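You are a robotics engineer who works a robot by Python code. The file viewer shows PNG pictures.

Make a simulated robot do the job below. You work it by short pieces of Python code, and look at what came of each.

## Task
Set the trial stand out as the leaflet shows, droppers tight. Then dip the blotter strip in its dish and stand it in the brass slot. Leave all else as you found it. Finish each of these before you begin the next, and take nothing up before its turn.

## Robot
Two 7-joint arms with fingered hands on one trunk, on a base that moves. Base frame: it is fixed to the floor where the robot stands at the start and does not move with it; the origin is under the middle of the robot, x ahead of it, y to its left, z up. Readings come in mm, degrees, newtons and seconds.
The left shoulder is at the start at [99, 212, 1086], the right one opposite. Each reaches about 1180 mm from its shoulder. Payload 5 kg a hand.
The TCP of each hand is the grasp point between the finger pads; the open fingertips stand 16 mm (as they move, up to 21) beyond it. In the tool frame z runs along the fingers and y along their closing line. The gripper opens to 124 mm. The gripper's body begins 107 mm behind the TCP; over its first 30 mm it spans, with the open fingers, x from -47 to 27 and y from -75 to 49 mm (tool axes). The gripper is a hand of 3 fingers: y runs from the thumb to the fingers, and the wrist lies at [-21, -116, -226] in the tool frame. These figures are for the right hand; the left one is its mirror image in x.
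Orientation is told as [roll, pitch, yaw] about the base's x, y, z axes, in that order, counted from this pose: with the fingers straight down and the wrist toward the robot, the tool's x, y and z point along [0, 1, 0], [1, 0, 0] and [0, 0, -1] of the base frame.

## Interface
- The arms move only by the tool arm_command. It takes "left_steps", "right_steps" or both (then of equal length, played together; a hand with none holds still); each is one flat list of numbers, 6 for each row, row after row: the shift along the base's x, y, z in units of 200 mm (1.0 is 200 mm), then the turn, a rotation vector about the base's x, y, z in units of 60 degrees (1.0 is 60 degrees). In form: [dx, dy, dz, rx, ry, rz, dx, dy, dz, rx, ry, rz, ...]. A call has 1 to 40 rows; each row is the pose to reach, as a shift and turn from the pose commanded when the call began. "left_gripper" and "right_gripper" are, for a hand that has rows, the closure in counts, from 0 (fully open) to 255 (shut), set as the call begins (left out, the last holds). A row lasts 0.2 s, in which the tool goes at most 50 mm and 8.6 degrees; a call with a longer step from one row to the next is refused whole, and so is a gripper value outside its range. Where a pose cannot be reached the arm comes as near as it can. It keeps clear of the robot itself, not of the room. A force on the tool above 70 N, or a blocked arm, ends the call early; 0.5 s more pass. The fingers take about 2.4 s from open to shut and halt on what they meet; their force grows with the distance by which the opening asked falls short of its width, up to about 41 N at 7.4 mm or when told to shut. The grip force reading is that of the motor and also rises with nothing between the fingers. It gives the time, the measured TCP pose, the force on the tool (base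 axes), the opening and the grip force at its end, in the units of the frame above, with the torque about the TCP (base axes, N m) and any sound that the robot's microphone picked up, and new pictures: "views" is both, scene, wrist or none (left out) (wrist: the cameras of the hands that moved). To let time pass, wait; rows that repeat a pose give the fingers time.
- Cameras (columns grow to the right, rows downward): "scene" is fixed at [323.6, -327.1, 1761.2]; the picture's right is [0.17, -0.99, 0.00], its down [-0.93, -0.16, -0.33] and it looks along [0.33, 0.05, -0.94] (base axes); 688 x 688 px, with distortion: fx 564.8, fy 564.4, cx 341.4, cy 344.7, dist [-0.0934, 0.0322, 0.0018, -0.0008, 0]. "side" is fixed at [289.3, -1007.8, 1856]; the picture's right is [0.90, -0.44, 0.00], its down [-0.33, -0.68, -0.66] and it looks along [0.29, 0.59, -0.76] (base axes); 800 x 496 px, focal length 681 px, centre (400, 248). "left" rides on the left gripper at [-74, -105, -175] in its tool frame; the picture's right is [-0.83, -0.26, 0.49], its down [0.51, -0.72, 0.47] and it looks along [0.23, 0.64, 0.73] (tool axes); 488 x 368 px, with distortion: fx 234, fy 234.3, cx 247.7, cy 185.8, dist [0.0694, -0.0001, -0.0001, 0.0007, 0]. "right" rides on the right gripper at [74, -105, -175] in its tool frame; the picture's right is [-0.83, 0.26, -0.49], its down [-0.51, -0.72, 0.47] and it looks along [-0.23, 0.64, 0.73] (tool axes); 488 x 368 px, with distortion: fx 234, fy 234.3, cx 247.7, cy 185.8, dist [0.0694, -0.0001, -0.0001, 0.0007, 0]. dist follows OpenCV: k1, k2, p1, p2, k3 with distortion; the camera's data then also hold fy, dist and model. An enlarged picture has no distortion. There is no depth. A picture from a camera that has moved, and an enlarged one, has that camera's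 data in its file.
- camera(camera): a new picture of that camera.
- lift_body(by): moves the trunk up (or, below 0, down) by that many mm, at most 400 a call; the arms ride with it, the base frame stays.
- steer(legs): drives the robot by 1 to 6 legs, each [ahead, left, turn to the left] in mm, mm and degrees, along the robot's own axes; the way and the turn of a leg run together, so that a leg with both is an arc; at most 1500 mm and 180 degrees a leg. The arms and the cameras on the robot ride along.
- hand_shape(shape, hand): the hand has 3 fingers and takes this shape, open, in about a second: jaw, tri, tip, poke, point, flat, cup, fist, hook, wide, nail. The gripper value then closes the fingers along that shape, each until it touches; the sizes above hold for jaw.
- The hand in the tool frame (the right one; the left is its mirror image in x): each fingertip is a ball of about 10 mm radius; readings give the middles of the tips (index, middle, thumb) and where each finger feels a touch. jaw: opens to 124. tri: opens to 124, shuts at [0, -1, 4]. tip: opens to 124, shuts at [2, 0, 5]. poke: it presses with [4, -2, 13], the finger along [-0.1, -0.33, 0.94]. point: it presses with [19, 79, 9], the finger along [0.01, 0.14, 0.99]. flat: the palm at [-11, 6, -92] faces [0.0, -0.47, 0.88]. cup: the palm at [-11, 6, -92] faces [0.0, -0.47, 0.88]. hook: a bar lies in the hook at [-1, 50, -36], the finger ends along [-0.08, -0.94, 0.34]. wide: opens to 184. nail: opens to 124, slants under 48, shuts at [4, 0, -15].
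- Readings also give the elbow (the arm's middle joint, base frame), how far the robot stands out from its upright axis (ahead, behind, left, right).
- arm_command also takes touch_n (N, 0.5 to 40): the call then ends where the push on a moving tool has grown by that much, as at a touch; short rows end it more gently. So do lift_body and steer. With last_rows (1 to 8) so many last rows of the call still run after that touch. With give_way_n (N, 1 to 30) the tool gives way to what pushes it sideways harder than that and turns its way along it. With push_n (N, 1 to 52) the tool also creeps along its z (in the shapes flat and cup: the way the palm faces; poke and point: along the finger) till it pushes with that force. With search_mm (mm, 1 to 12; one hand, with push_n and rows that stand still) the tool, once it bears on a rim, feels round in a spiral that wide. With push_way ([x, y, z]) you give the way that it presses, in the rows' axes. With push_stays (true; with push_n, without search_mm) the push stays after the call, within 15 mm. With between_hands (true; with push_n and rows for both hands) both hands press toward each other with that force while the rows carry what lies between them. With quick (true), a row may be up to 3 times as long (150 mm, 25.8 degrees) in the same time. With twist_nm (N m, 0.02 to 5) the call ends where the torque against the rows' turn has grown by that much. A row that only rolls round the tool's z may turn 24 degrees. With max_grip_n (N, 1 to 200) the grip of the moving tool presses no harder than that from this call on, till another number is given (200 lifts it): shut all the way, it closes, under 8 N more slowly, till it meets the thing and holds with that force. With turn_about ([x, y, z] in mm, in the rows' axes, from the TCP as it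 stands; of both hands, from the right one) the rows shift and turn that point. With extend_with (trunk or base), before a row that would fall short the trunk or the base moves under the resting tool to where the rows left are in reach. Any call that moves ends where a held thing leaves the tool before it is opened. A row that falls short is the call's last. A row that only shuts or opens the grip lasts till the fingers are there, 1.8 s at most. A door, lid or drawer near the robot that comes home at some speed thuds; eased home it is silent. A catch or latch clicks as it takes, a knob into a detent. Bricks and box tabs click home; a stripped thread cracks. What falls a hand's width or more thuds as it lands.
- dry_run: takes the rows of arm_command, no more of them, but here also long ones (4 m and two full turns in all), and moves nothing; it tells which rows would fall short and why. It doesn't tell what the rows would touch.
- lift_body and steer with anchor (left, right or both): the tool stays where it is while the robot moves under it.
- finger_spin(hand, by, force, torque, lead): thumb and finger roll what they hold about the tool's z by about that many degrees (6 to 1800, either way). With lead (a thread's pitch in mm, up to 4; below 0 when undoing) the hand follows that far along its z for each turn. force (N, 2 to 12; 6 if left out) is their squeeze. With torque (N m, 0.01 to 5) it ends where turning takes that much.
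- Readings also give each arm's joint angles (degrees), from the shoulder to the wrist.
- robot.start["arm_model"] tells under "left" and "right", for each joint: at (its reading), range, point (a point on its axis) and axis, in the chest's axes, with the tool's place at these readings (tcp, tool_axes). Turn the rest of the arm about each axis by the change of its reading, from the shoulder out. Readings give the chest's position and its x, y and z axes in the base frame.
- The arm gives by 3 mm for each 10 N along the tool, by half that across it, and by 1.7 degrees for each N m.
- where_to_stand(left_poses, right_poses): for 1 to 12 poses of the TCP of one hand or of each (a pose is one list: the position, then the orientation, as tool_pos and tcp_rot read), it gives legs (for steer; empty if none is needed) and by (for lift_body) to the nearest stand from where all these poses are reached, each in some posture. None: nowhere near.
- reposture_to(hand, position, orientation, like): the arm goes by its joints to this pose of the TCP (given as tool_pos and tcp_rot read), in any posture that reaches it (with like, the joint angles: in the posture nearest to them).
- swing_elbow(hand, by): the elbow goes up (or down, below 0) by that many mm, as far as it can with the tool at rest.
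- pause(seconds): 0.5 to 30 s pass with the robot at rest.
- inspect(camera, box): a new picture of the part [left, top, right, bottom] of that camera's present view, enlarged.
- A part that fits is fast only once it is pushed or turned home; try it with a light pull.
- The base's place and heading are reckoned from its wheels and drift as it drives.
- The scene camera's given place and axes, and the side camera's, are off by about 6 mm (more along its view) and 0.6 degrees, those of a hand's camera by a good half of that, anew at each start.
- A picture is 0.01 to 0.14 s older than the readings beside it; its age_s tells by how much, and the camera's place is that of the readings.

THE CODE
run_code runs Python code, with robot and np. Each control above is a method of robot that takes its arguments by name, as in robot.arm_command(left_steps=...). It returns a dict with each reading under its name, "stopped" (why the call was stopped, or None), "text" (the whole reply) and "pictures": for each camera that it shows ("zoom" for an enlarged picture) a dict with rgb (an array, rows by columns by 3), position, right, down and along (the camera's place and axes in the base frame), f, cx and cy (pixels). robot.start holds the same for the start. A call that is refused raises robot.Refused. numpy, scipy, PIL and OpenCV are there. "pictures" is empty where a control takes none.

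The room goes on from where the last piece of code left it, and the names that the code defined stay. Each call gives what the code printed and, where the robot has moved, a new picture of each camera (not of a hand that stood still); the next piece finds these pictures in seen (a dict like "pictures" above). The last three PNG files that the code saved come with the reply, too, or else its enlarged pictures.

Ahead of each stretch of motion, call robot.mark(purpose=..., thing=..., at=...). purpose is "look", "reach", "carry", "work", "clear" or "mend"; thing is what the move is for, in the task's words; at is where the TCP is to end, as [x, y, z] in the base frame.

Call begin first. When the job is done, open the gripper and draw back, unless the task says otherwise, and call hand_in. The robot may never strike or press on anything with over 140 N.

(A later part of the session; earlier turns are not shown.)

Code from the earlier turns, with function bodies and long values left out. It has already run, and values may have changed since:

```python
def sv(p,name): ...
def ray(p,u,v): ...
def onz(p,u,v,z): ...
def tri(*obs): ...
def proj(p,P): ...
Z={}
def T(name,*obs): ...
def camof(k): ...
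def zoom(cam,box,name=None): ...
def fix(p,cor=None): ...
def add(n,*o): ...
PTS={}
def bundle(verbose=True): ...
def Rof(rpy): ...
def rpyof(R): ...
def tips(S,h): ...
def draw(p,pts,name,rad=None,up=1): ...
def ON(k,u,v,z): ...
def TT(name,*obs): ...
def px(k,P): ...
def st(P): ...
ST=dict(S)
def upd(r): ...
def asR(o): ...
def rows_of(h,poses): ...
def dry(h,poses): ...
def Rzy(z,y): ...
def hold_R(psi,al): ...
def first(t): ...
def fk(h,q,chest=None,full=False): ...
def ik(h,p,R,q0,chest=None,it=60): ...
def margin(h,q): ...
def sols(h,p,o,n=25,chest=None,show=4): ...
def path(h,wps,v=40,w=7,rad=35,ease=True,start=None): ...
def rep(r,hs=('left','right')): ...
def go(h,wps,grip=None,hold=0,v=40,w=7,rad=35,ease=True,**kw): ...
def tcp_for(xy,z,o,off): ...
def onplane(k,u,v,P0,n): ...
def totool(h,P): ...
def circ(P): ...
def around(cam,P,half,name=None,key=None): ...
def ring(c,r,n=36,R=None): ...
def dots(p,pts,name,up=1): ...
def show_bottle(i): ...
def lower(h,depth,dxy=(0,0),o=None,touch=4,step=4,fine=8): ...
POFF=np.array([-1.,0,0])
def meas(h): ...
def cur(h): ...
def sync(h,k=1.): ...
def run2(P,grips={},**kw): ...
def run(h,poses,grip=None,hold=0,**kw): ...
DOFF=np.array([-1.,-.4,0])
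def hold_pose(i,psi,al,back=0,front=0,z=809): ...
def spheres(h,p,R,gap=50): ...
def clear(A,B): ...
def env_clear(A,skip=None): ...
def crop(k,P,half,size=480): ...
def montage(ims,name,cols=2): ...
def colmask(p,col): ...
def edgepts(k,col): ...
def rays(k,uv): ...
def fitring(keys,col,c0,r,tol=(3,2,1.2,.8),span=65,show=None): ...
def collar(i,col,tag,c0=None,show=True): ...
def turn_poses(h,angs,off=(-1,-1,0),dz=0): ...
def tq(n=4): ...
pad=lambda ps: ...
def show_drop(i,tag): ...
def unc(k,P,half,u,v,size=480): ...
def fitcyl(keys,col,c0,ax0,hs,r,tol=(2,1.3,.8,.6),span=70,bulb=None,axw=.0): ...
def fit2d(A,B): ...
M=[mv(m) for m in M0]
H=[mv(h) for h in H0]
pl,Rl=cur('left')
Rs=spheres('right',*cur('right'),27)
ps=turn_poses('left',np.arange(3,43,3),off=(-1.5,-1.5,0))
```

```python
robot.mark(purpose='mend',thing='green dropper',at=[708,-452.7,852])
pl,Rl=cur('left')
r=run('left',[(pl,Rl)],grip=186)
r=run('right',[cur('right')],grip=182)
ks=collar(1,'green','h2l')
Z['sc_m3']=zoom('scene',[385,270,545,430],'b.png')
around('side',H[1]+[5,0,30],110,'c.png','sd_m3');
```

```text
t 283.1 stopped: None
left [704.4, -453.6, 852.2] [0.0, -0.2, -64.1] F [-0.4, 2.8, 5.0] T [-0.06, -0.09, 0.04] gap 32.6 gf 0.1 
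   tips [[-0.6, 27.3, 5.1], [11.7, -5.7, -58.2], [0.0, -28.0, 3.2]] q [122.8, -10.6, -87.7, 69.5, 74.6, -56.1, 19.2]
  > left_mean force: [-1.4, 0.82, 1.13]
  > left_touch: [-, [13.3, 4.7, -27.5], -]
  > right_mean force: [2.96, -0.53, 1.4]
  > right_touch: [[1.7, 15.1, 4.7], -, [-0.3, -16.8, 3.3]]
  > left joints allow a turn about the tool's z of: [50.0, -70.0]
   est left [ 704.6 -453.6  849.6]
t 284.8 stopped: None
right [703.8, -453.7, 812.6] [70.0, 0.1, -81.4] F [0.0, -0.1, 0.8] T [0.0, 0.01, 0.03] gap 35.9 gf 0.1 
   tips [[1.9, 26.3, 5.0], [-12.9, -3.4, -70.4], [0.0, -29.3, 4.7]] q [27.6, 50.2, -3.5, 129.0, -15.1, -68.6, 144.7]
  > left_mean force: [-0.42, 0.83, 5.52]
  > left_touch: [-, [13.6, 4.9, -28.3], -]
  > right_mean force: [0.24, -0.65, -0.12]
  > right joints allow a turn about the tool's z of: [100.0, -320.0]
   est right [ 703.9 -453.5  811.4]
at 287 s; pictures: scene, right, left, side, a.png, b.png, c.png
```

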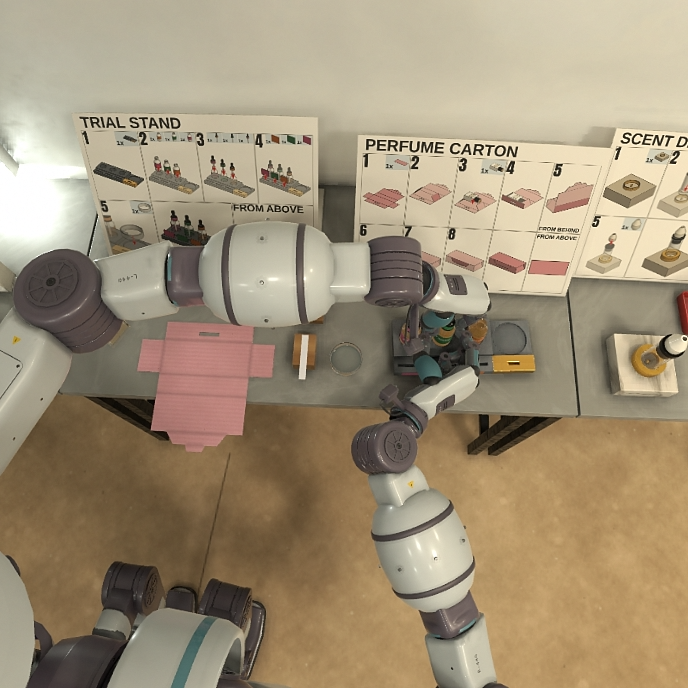

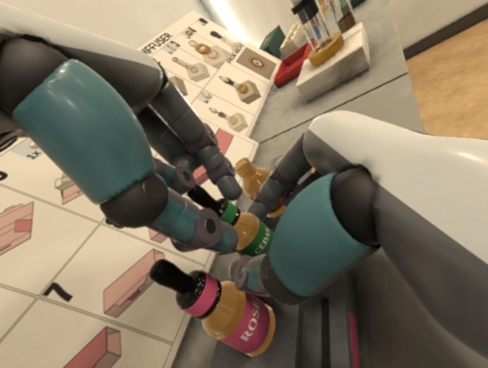

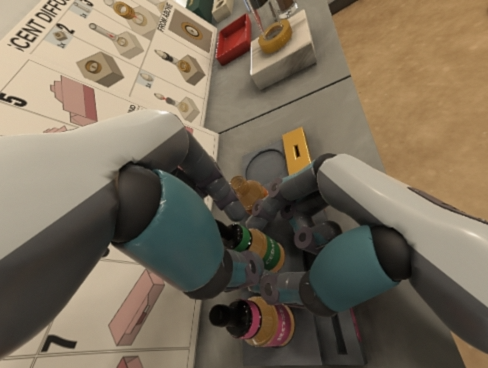

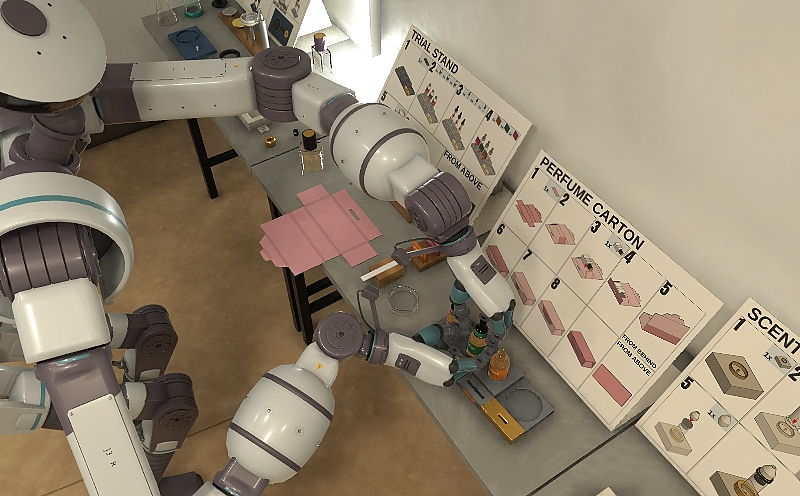

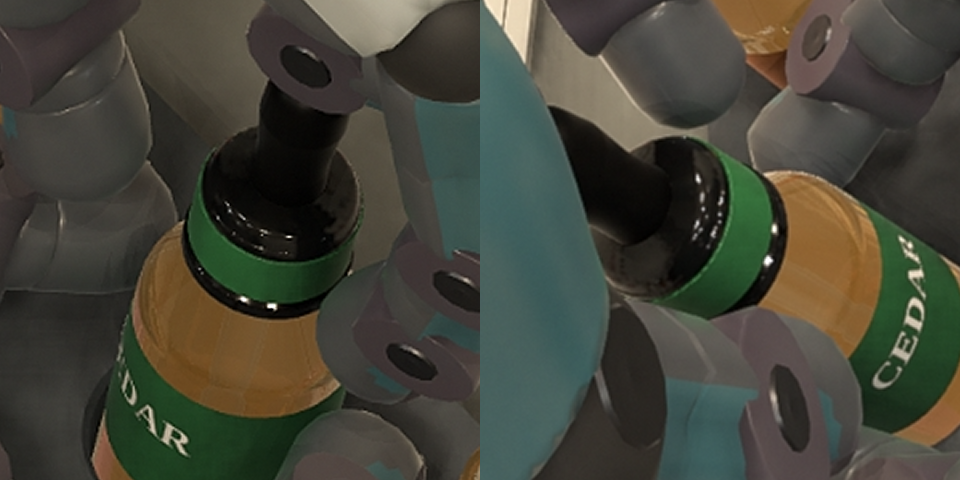

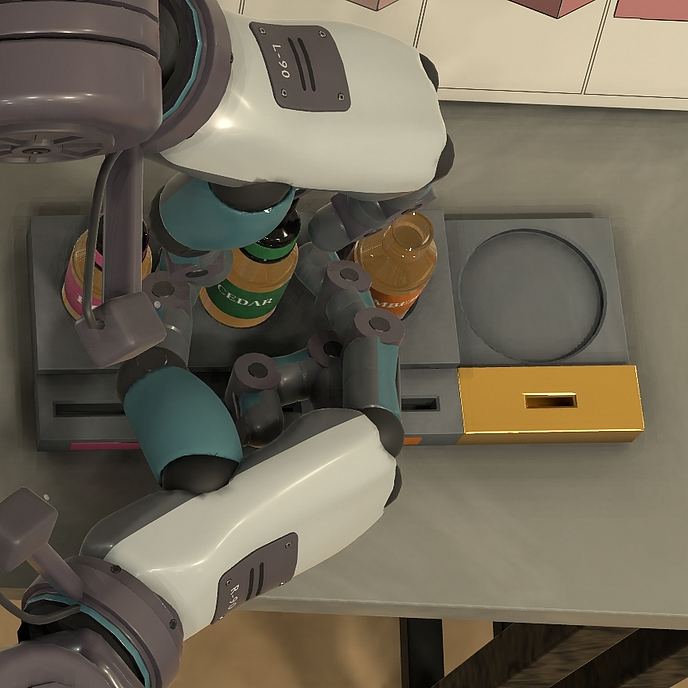

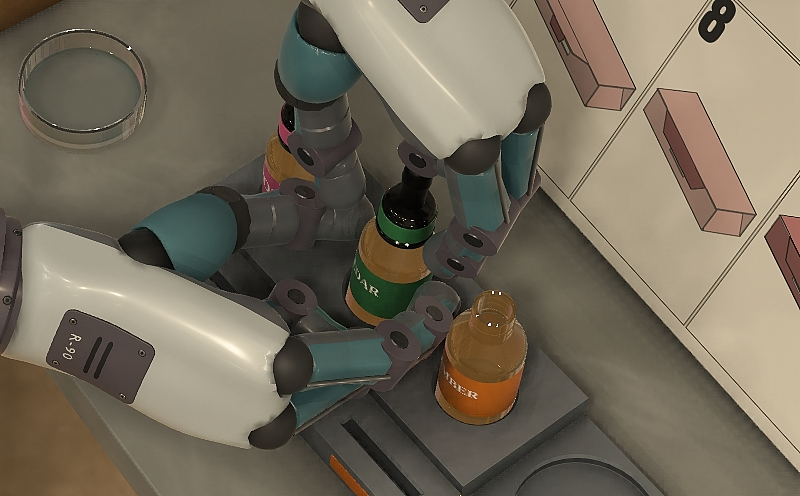

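```python
sync('left',1)
pl,Rl=cur('left');pr,Rr=cur('right');o=[0,0,-15]
tgt=tcp_for(PTS['dorange'],847.5,o,POFF)
pL=path('left',[(pl+[0,0,85],Rl),([720,-170,950],[0,0,-35]),(tgt+[0,0,95],o),(tgt+[0,0,35],o),(tgt,o)],rad=[25,80,40,10,0],v=36)
pL=[(pl+[0,0,5],Rl)]+pL
pre3=hold_pose(2,35,20,42,0)
pR=[(pr,Rr)]*4+path('right',[(pr-Rr[:,2]*50,Rr),pre3],rad=14,v=14,w=4)
n=max(len(pL),len(pR));pad=lambda ps:ps+[ps[-1]]*(n-len(ps))
print(len(pL),len(pR),np.array([clear(spheres('left',*a,33),spheres('right',*b,36)) for a,b in zip(pad(pL),pad(pR))]))
print(np.array([env_clear(spheres('right',*b,36))[0] for b in pR]))
d=robot.dry_run(left_steps=rows_of('left',pad(pL)),right_steps=rows_of('right',pad(pR)));print(first(d['text']))
robot.mark(purpose='reach',thing='orange dropper',at=tgt.tolist())
r=run2({'left':pL[:4],'right':pR[:4]})
r=run2({'left':pL[4:],'right':pR[4:]},{'left':158}) if False else None
ks=collar(1,'green','h2m')
```

```text
20 16 [ 17.2  25.   49.5  79.8  91.3 104.8 119.  143.  177.2 215.3 257.1 300.6 342.3 383.5 418.9 447.3 452.  444.3 440.3 438.7]
[-0.6 -0.6 -0.6 -0.6  0.   3.3 10.9 20.8 22.1 16.7 11.6  9.6 11.3 15.7 19.7 21.5]
every row is in reach
t 292.2 stopped: None
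left [709.5, -452.2, 927.9] [0.0, -0.1, -63.6] F [-1.0, -0.2, 0.3] T [-0.02, -0.01, 0.04] gap 32.3 gf 0.1 
   tips [[-0.8, 26.1, 5.1], [12.3, -4.3, -55.5], [0.0, -28.0, 3.2]] q [129.3, -10.7, -86.5, 68.5, 81.1, -58.4, 18.4]
right [704.0, -453.9, 811.9] [70.0, 0.2, -81.4] F [-0.1, -0.5, -0.1] T [0.01, -0.01, -0.03] gap 35.1 gf 0.0 
   tips [[1.9, 26.3, 5.0], [-12.9, -3.4, -70.4], [0.0, -29.3, 4.7]] q [27.4, 50.1, -3.6, 128.8, -15.4, -68.4, 144.8]
  > left joints allow a turn about the tool's z of: [50.0, -70.0]
  > right joints allow a turn about the tool's z of: [100.0, -320.0]
   est left [ 706.2 -451.1  927.8]
   est right [ 703.9 -453.6  811.6]
at 293 s; pictures: scene, left, side, a.png
```

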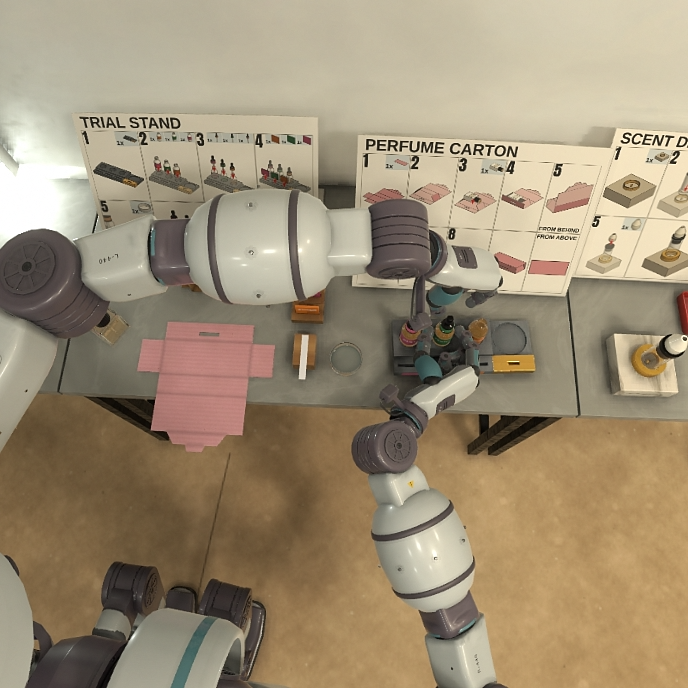

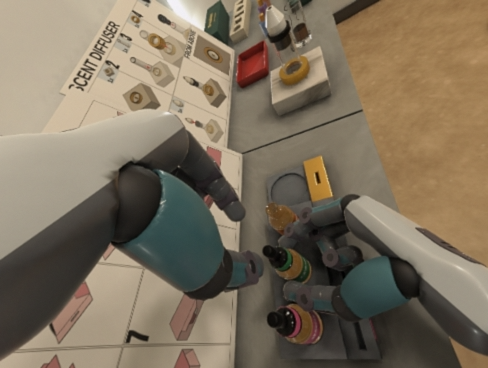

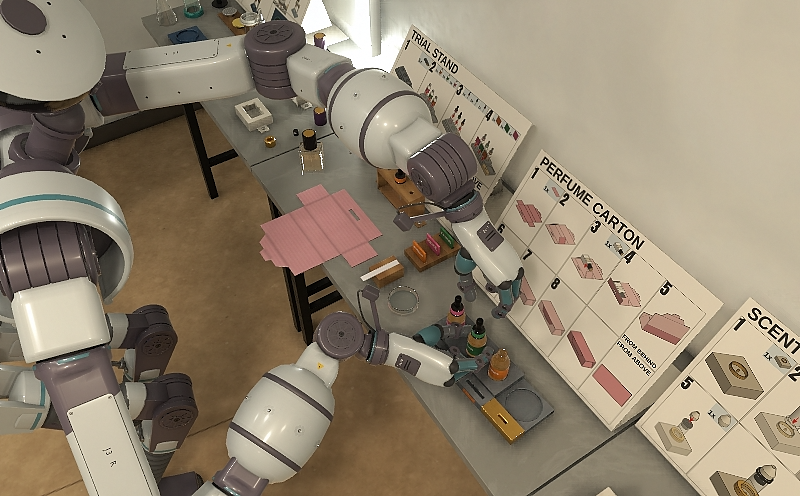

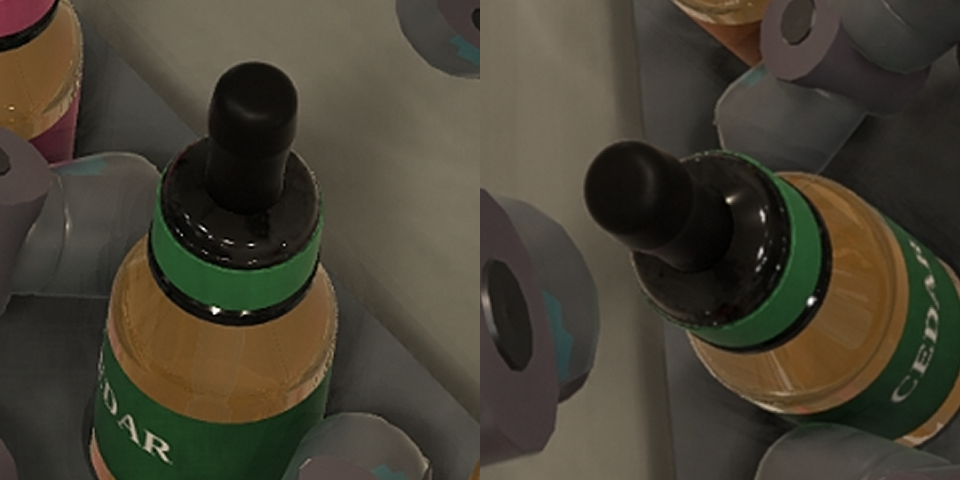

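```python
sync('left',.9)
pl,Rl=cur('left');pr,Rr=cur('right')
pL=path('left',[([720,-170,950],[0,0,-35]),(tgt+[0,0,95],o),(tgt+[0,0,35],o),(tgt,o)],rad=[80,40,10,0],v=36)
pR=path('right',[(pr-Rr[:,2]*50,Rr),pre3],rad=14,v=14,w=4)
r=run2({'left':pL,'right':pR},{'left':158})
p,R=meas('left');d=PTS['dorange']
print('dropper in tool',(np.array([d[0],d[1],840])-p)@R)
tl=tips(ST,'left');tr=tips(ST,'right')
draw(around('side',p,50,None,'sd_o'),tl,'a.png',9);draw(around('left',p,45,None,'l_o'),tl,'b.png',9,up=2)
draw(around('scene',M[1]+[-15,-10,-30],105,None,'sc_h3'),tr,'c.png',9)
```

```text
t 300.8 stopped: None
left [758.3, -23.0, 848.6] [0.2, 0.2, -15.4] F [0.0, -0.9, -0.1] T [0.03, 0.02, -0.02] gap 43.2 gf 0.0 
   tips [[0.5, 33.1, 4.8], [12.3, -4.3, -55.5], [0.2, -33.3, 3.7]] q [129.5, 33.5, -96.3, 110.2, 57.0, -69.2, 69.0]
right [682.4, -537.0, 824.1] [69.9, 0.3, -55.5] F [1.0, -0.1, 0.4] T [-0.02, 0.02, 0.01] gap 35.6 gf 0.0 
   tips [[1.3, 28.4, 5.0], [-11.1, -4.1, -57.3], [0.4, -29.5, 4.0]] q [-5.5, 66.9, 27.4, 118.5, 6.2, -22.7, 142.7]
  > left joints allow a turn about the tool's z of: [220.0, -120.0]
  > right joints allow a turn about the tool's z of: [160.0, -360.0]
   est left [758.1 -24.1 847.8]
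   est right [ 682.8 -537.2  824.7]
dropper in tool [-2.6  0.2  8.6]
at 302 s; pictures: scene, right, left, side, a.png, b.png, c.png
```

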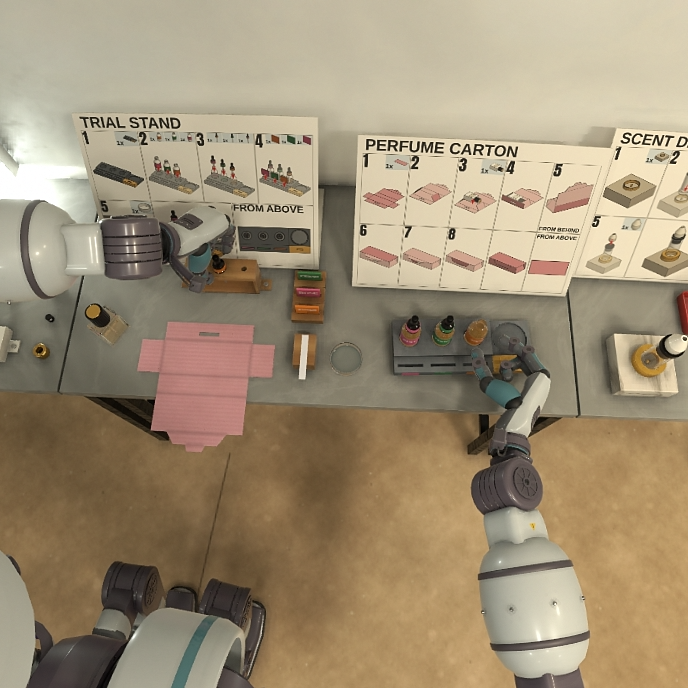

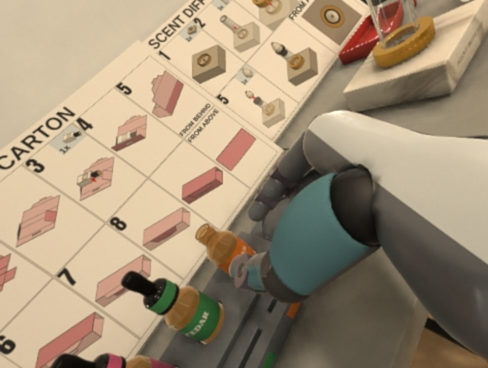

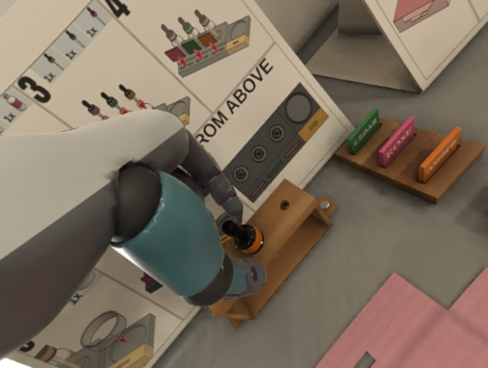

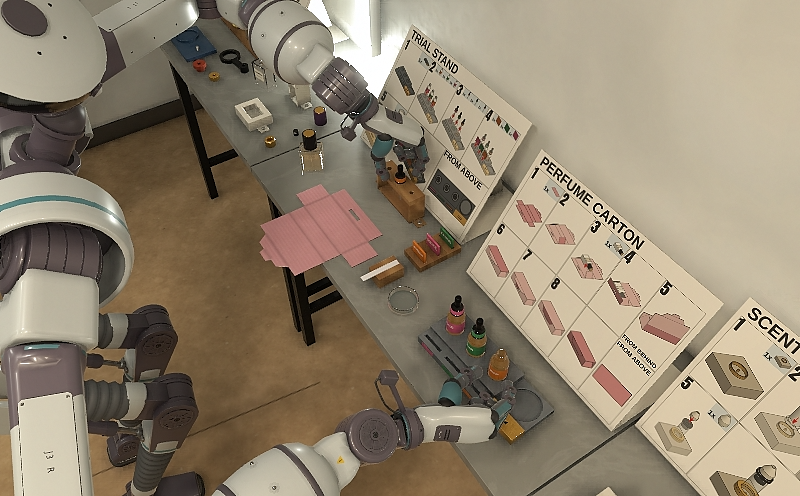

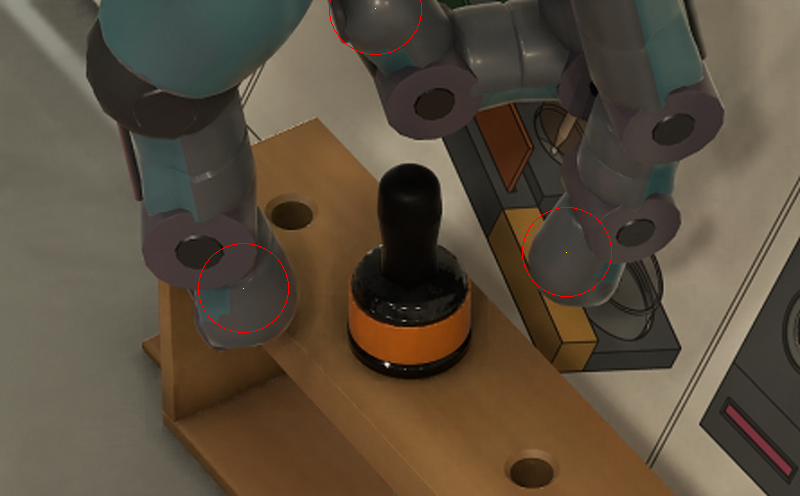

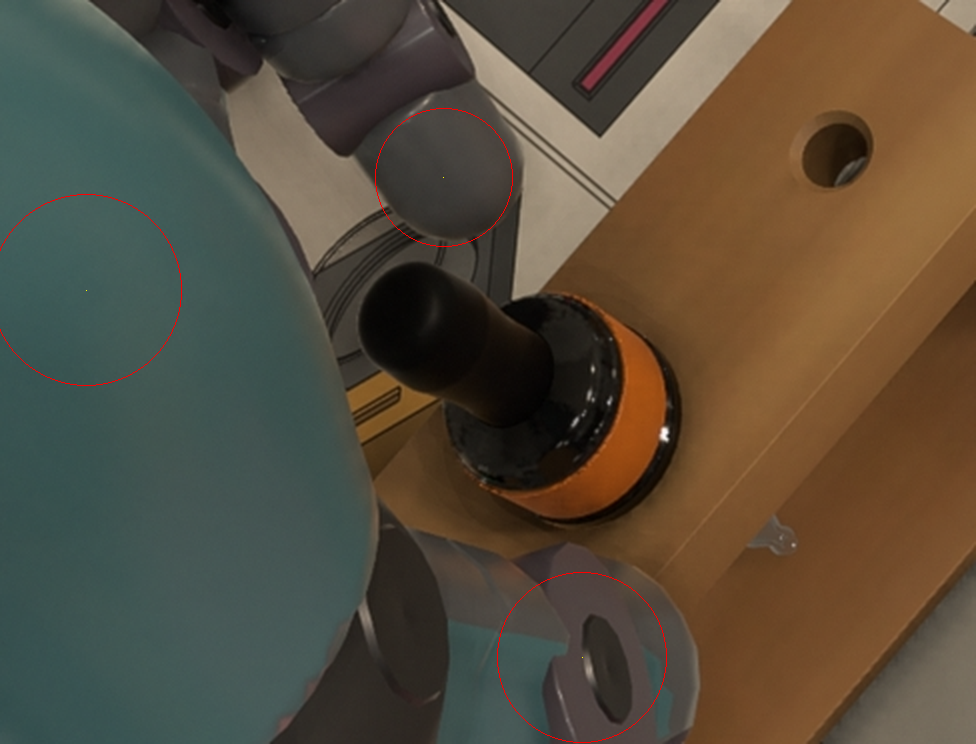

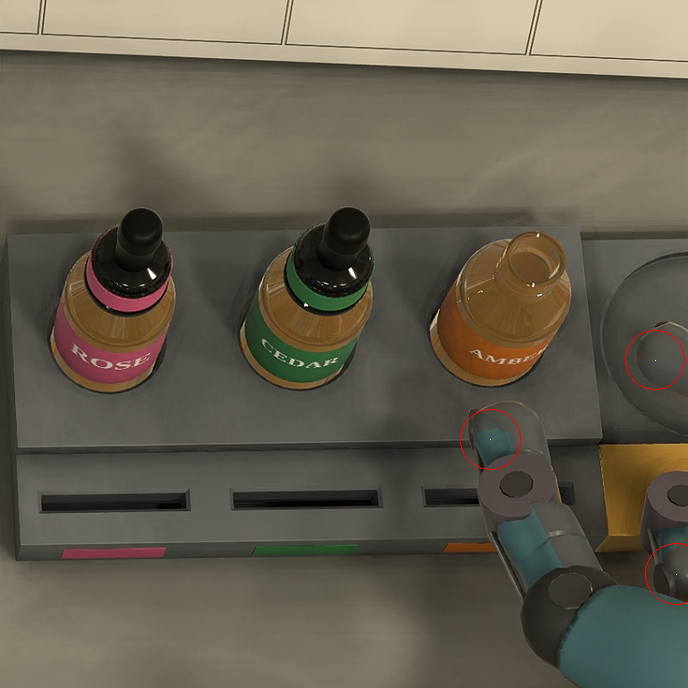

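```python
p,R=cur('left')
t=p+R@np.array([-.3,.6,2.5])
r=run('left',[(t,R),(t,R)],grip=255,max_grip_n=12,hold=4)
if ST['left_finger_gap']>28: r=run('left',[cur('left')])
p,R=meas('left');tl=tips(ST,'left')
draw(around('left',p,45),tl,'a.png',9,up=2)
tr=tips(ST,'right');c=M[2]+[-18,-12,-25]
draw(around('scene',c,62,None,'sc_r3'),tr,'b.png',9);draw(around('side',c,62,None,'sd_r3'),tr,'c.png',9)
```

```text
t 308.2 stopped: None
left [758.5, -24.8, 844.4] [0.2, 0.2, -15.4] F [-0.9, 1.4, -0.6] T [0.0, 0.01, 0.01] gap 19.7 gf 12.3 
   tips [[-1.8, 16.9, 5.0], [13.1, -3.5, -61.6], [0.2, -21.0, 3.9]] q [129.2, 33.4, -96.3, 110.2, 56.7, -69.2, 69.1]
  > left_mean force: [0.1, 0.08, 0.12]
  > left_touch: [[-1.7, 10.9, 3.7], -, [0.7, -12.4, 3.3]]
  > right_mean force: [0.07, -0.16, 0.25]
  > left joints allow a turn about the tool's z of: [220.0, -120.0]
   est left [758.6 -24.6 845.1]
at 310 s; pictures: scene, left, side, a.png, b.png, c.png
```

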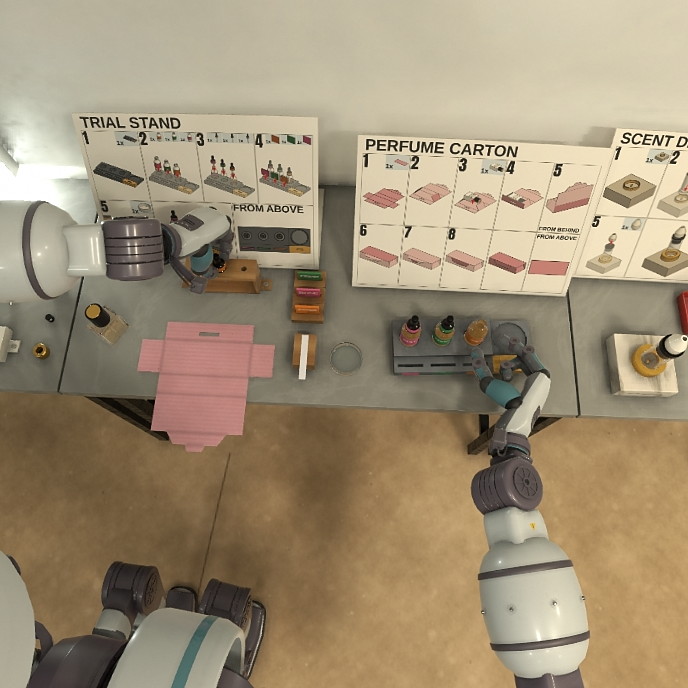

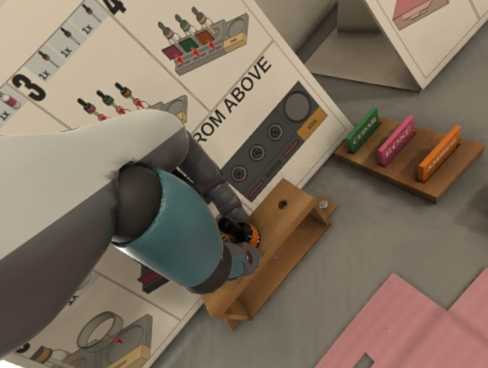

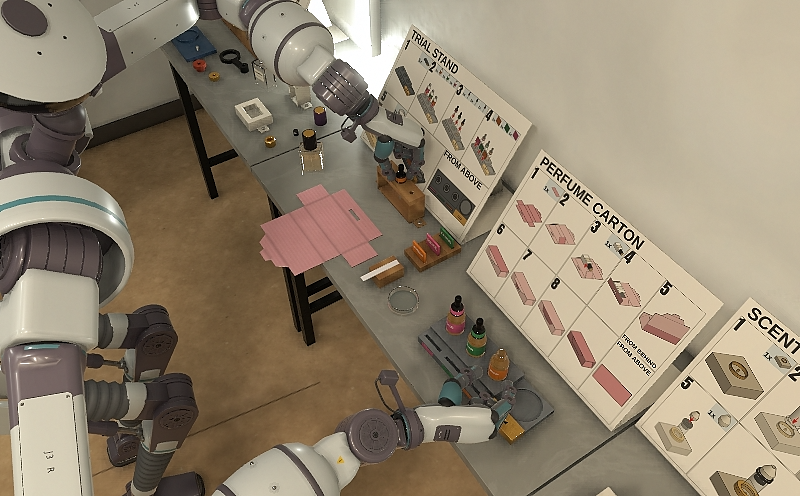

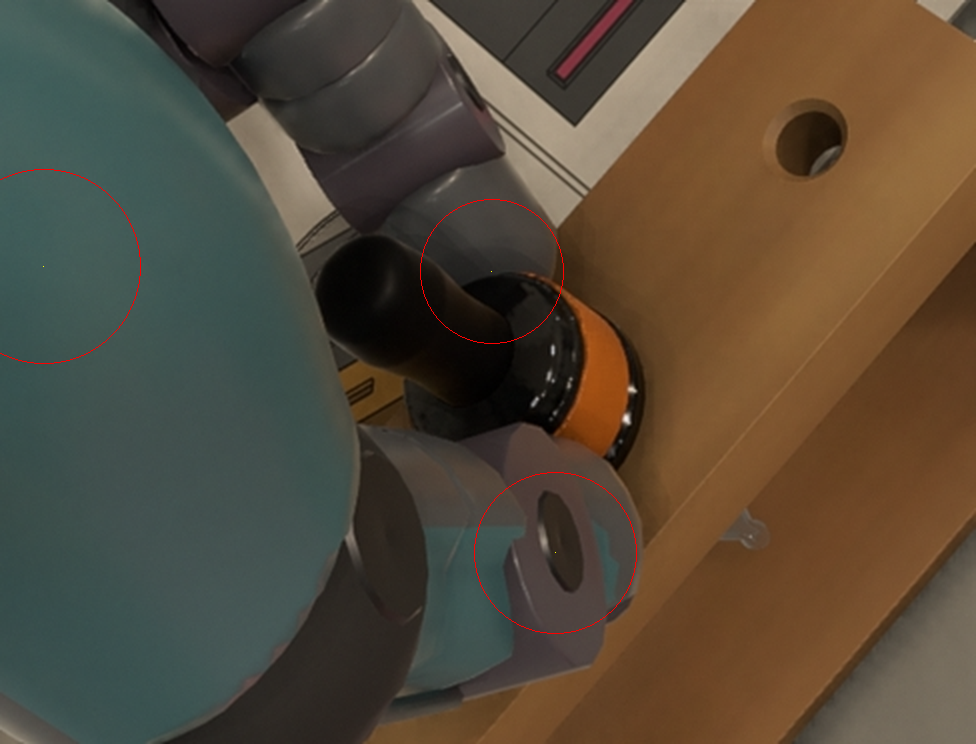

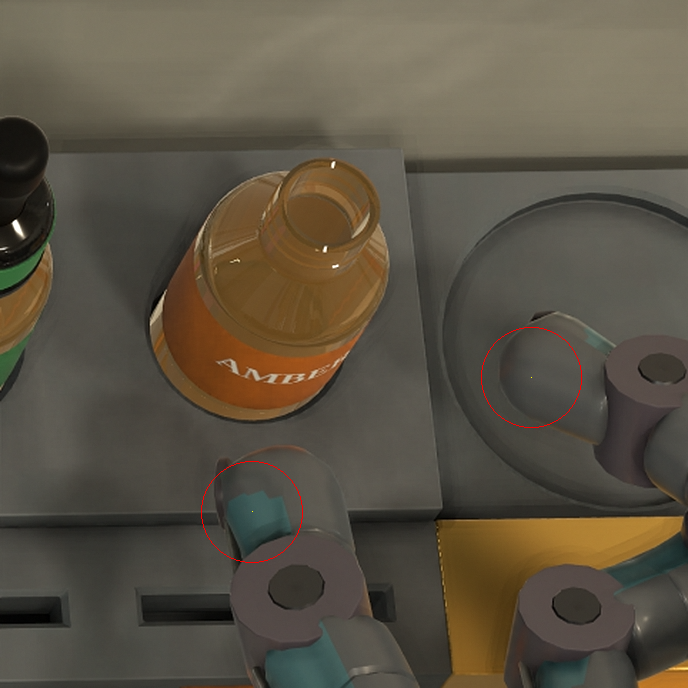

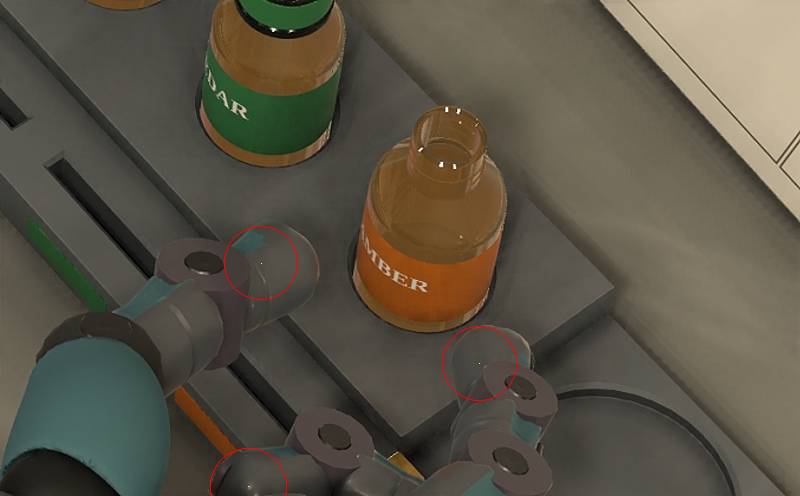

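```python
th_=TT('thumb',('sc_r3',283,507),('sd_r3',276,267));ix_=TT('index',('sc_r3',553,370),('sd_r3',491,366));mo=TT('mouth',('sc_r3',330,208),('sd_r3',450,137))
print(tr[2],tr[0],M[2])
real_mid=(th_+ix_)/2;pr,Rr=cur('right')
dR=real_mid-(pr+Rr@np.array([.6,-.5,4.5]));print('real minus commanded',dR)
M[2]=np.r_[mo[:2],851.6]
fin3=hold_pose(2,35,20,0,0);fin3=(fin3[0]-dR*[.85,.85,0],fin3[1]);print(fin3[0])
p,R=cur('left');dz=15;o=[0,0,-40]
tgt=tcp_for(M[2],852+62+dz+4,o,DOFF)
pL=path('left',[(p+[0,0,78],R)],v=16,ease=False)
pL+=path('left',[(p+[-22,-25,122],[0,0,-17]),(tgt+[-5,110,45],[0,0,-38]),(tgt+[0,0,40],o),(tgt,o)],rad=[25,30,18,0],start=pL[-1])
pR=path('right',[fin3],v=8)
n=len(pL);pR=[cur('right')]*6+pR;pad=lambda ps:ps+[ps[-1]]*(n-len(ps))
print(len(pL),len(pR),np.array([clear(spheres('left',*a,22),spheres('right',*b,42)) for a,b in zip(pad(pL),pad(pR))]))
low=[(tgt-[0,0,83],o)];print(clear(spheres('left',low[0][0],Rof(o),22),spheres('right',*fin3,28)))
print('tip z',np.array([a[0][2]-77 for a in pL]),np.array([a[0][1] for a in pL]))
for yw in (-30,-35,-40):
    print(yw,first(robot.dry_run(left_steps=rows_of('left',pL+[(low[0][0],[0,0,yw])]),right_steps=rows_of('right',pad(pR)+[fin3]))['text']))
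```

```text
thumb [ 669.5 -515.   827.4] [0.4 0.4]
index [ 703.5 -560.6  826.3] [0. 0.]
mouth [ 717.1 -513.4  851.7] [0.2 0.2]
[ 668.8 -510.5  823.3] [ 702.6 -557.5  823.5] [ 718.7 -512.2  851.8]
real minus commanded [ 0.4 -3.5  3.1]
[ 713.2 -512.9  810.5]
21 14 [440.4 443.3 446.6 450.4 454.7 451.3 442.2 413.  379.6 346.3 308.  271.6 238.2 208.3 182.8 162.3 147.1 132.7 121.9 100.9  89.9]
14.177136381508333
tip z [783.7 799.3 814.9 830.5 846.1 858.5 881.9 891.1 892.3 893.5 894.7 896.  897.2 898.4 899.6 900.4 899.6 897.8 891.5 868.2 856. ] [ -24.6  -24.6  -24.6  -24.6  -24.6  -31.7  -48.1  -84.5 -123.4 -162.3 -201.1 -240.  -278.9 -317.8 -356.7 -395.6 -434.5 -473.4 -508.5 -512.9 -512.9]
-30 every row is in reach
-35 every row is in reach
-40 every row is in reach
at 314 s; pictures: scene, side
```

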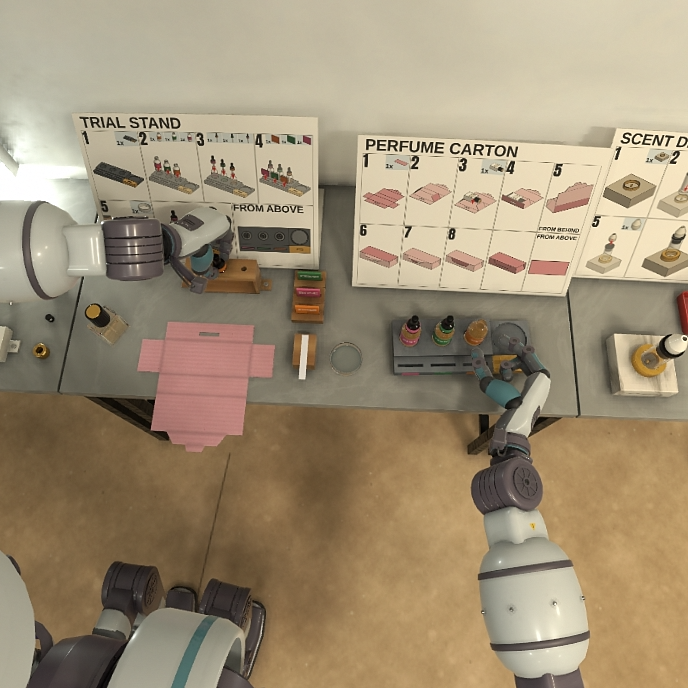

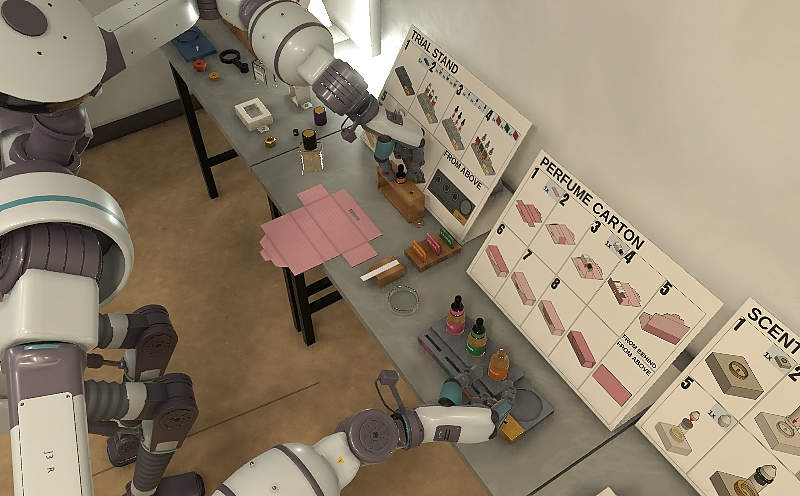

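```python
o=[0,0,-32];fin3=(fin3[0]-[0,0,2],fin3[1])
tgt=tcp_for(M[2],852+62+dz+4,o,DOFF)
pL=path('left',[(p+[0,0,78],R)],v=16,ease=False)
pL+=path('left',[(p+[-22,-25,122],[0,0,-17]),(tgt+[-5,110,45],[0,0,-34]),(tgt+[0,0,40],[0,0,-36]),(tgt,o)],rad=[25,30,18,0],start=pL[-1])
pR=[cur('right')]*6+path('right',[fin3],v=8);n=len(pL)
t_=first(robot.dry_run(left_steps=rows_of('left',pL+[(tgt-[0,0,83],o)]),right_steps=rows_of('right',pad(pR)+[fin3]))['text']);print(t_)
if t_.startswith('every'):
    robot.mark(purpose='carry',thing='orange dropper',at=(tgt-[0,0,78]).tolist())
    r=run2({'left':pL,'right':pR},{'right':172})
    show_drop(2,'do1')
```

```text
every row is in reach
t 323.4 stopped: None
left [717.7, -511.8, 933.2] [-0.1, -0.1, -31.9] F [0.5, 0.0, -0.5] T [0.01, -0.02, -0.01] gap 17.4 gf 10.9 
   tips [[-1.8, 16.9, 5.0], [13.5, -2.9, -70.2], [0.1, -20.4, 4.0]] q [133.3, -22.2, -91.5, 58.4, 68.8, -66.4, 55.0]
right [712.4, -514.3, 808.7] [70.0, 0.3, -55.1] F [0.3, -0.5, 0.0] T [0.02, -0.02, 0.0] gap 38.8 gf 0.1 
   tips [[0.8, 29.7, 4.1], [-12.3, -4.1, -55.6], [0.2, -30.7, 4.1]] q [6.9, 66.8, 14.1, 116.2, 2.4, -24.6, 144.2]
  > left_touch: [[-2.3, 11.7, 3.7], -, [-0.6, -12.6, 3.4]]
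  > left joints allow a turn about the tool's z of: [50.0, 0.0]
  > right joints allow a turn about the tool's z of: [160.0, -360.0]
   est left [ 717.9 -512.5  933.1]
   est right [ 713.  -513.3  808.6]
at 325 s; pictures: scene, right, left, side, a.png, b.png, c.png
```

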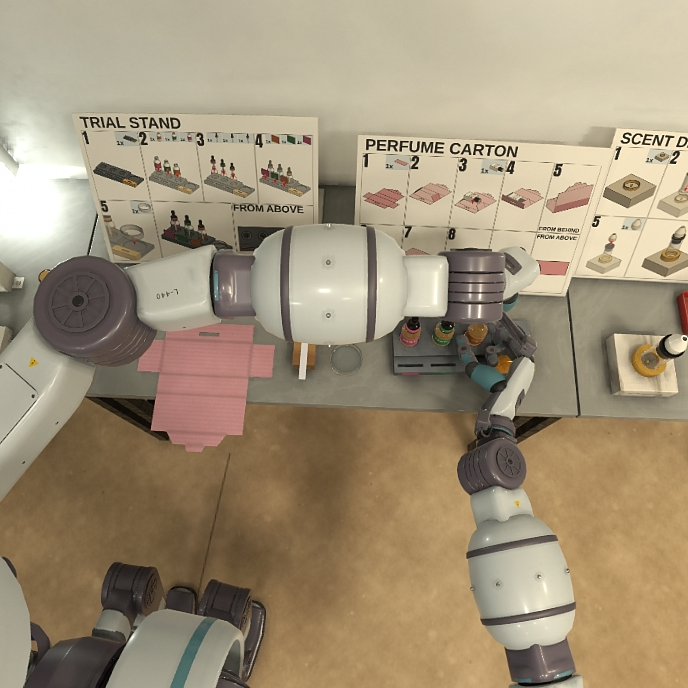

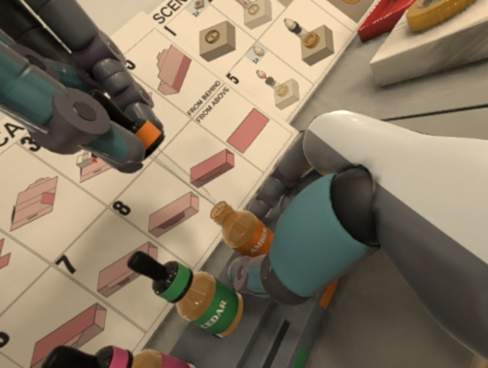

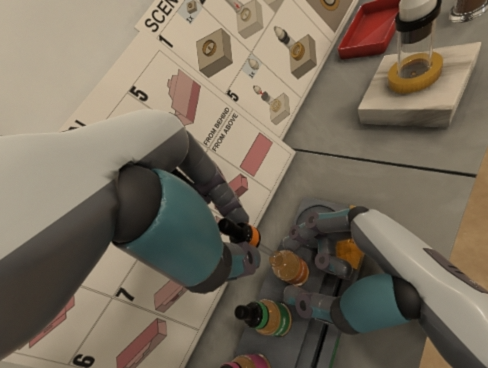

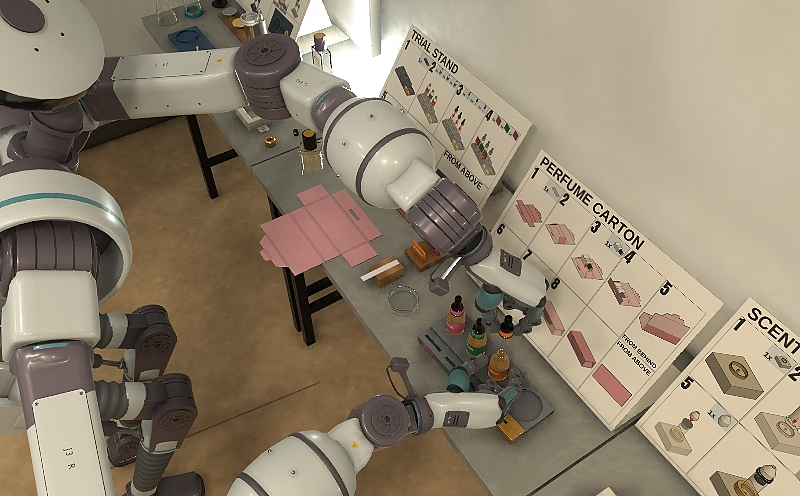

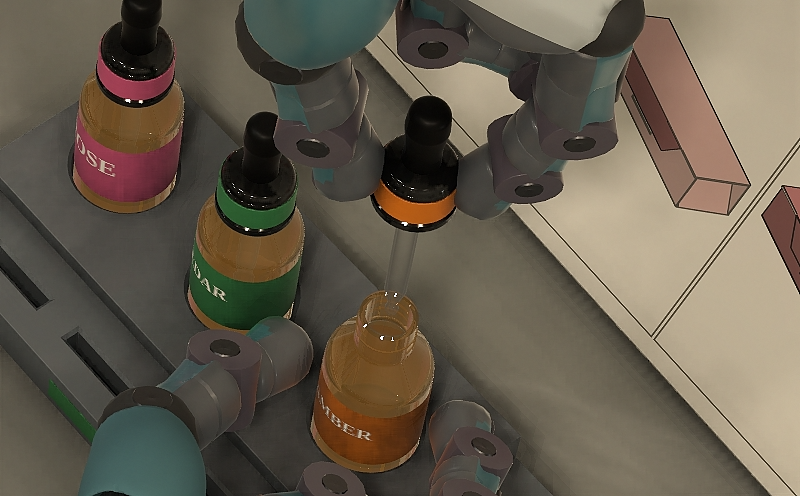

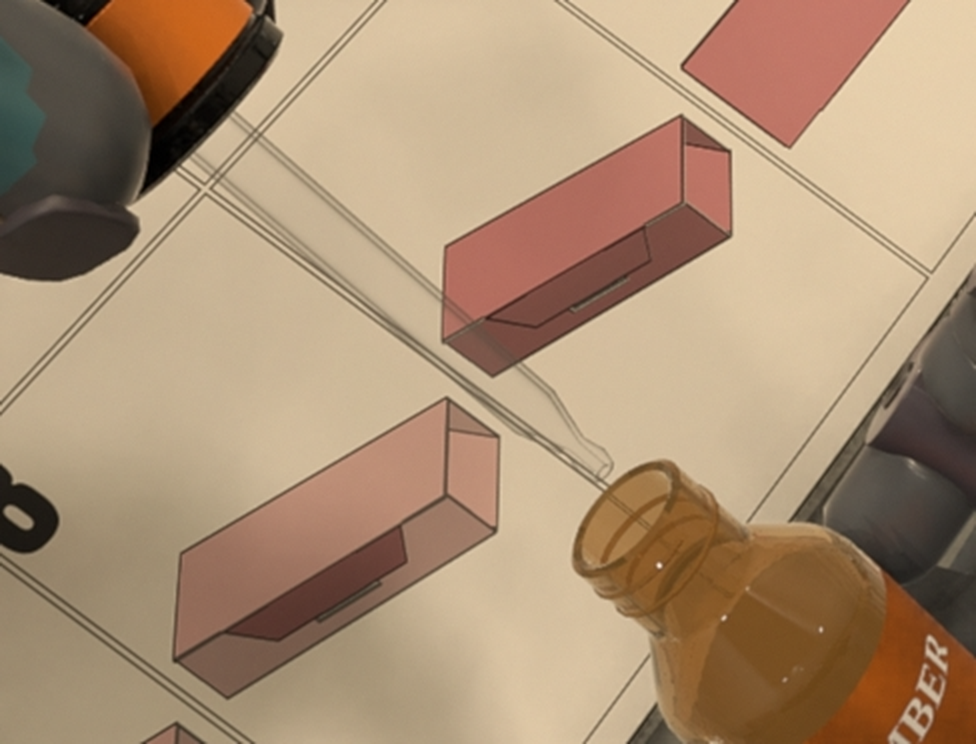

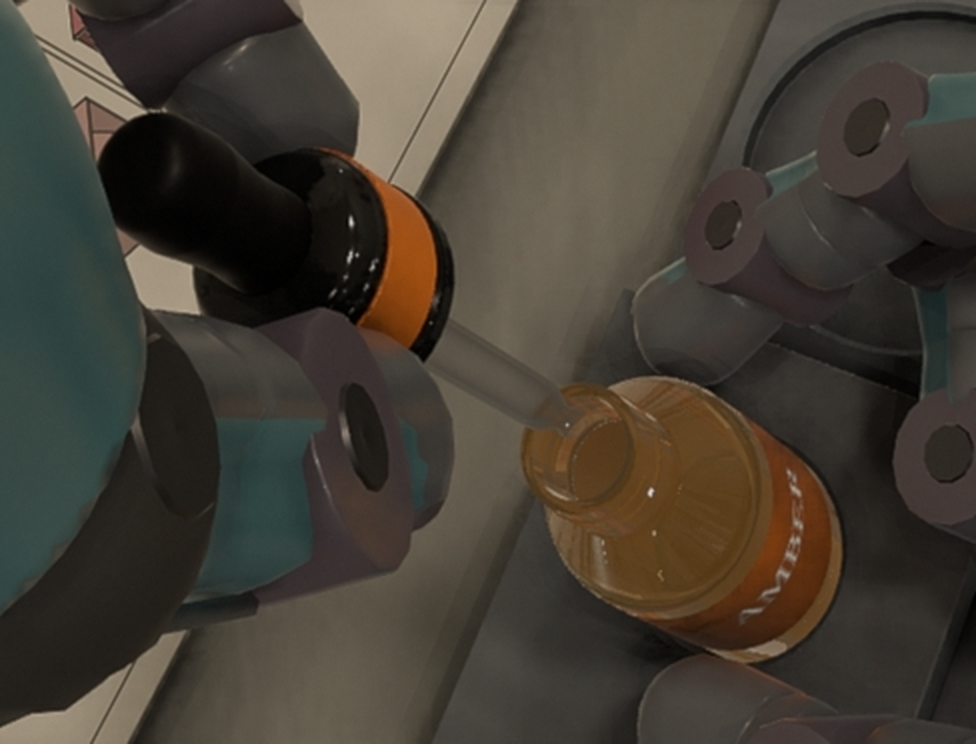

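```python
tip=TT('tip',('sd_do1',393,305),('l_do1',574/2,424/2));bulb=TT('bulb',('sd_do1',428,118),('l_do1',155/2,170/2));mo=TT('mouth',('sd_do1',388,316),('l_do1',582/2,449/2))
base=bulb+(tip-bulb)*37.5/98;print('collar base',base)
dxy=np.r_[(mo-base)[:2],0];print(dxy)
p,R=cur('left')
r=run('left',[(p+dxy+[0,0,-d],R) for d in (4,13,25,38,50,58,63)])
ks=collar(2,'orange','h3a')
dots(around('right',M[2],35,None,'r_h3a'),[],'b.png',2)
```

```text
tip [ 717.  -514.3  858.6] [0.4 0.4]
bulb [ 716.3 -513.6  957.5] [0.8 0.8]
mouth [ 718.3 -512.   848.9] [0.2 0.2]
collar base [ 716.6 -513.9  919.7]
[1.8 1.9 0. ]
t 330.9 stopped: None
left [722.0, -510.5, 869.4] [-0.1, -0.1, -31.9] F [-0.8, 1.2, 0.1] T [0.02, 0.0, -0.01] gap 16.8 gf 12.2 
   tips [[-1.8, 16.9, 5.0], [13.5, -2.9, -70.2], [-1.4, -20.9, 3.9]] q [127.3, -22.0, -92.5, 58.6, 63.0, -64.8, 56.0]
  > left_touch: [[-2.0, 11.3, 4.3], -, [-1.0, -11.9, 2.7]]
  > left joints allow a turn about the tool's z of: [50.0, 0.0]
   est left [ 720.3 -510.6  869.9]
at 332 s; pictures: scene, left, side, a.png, b.png
```

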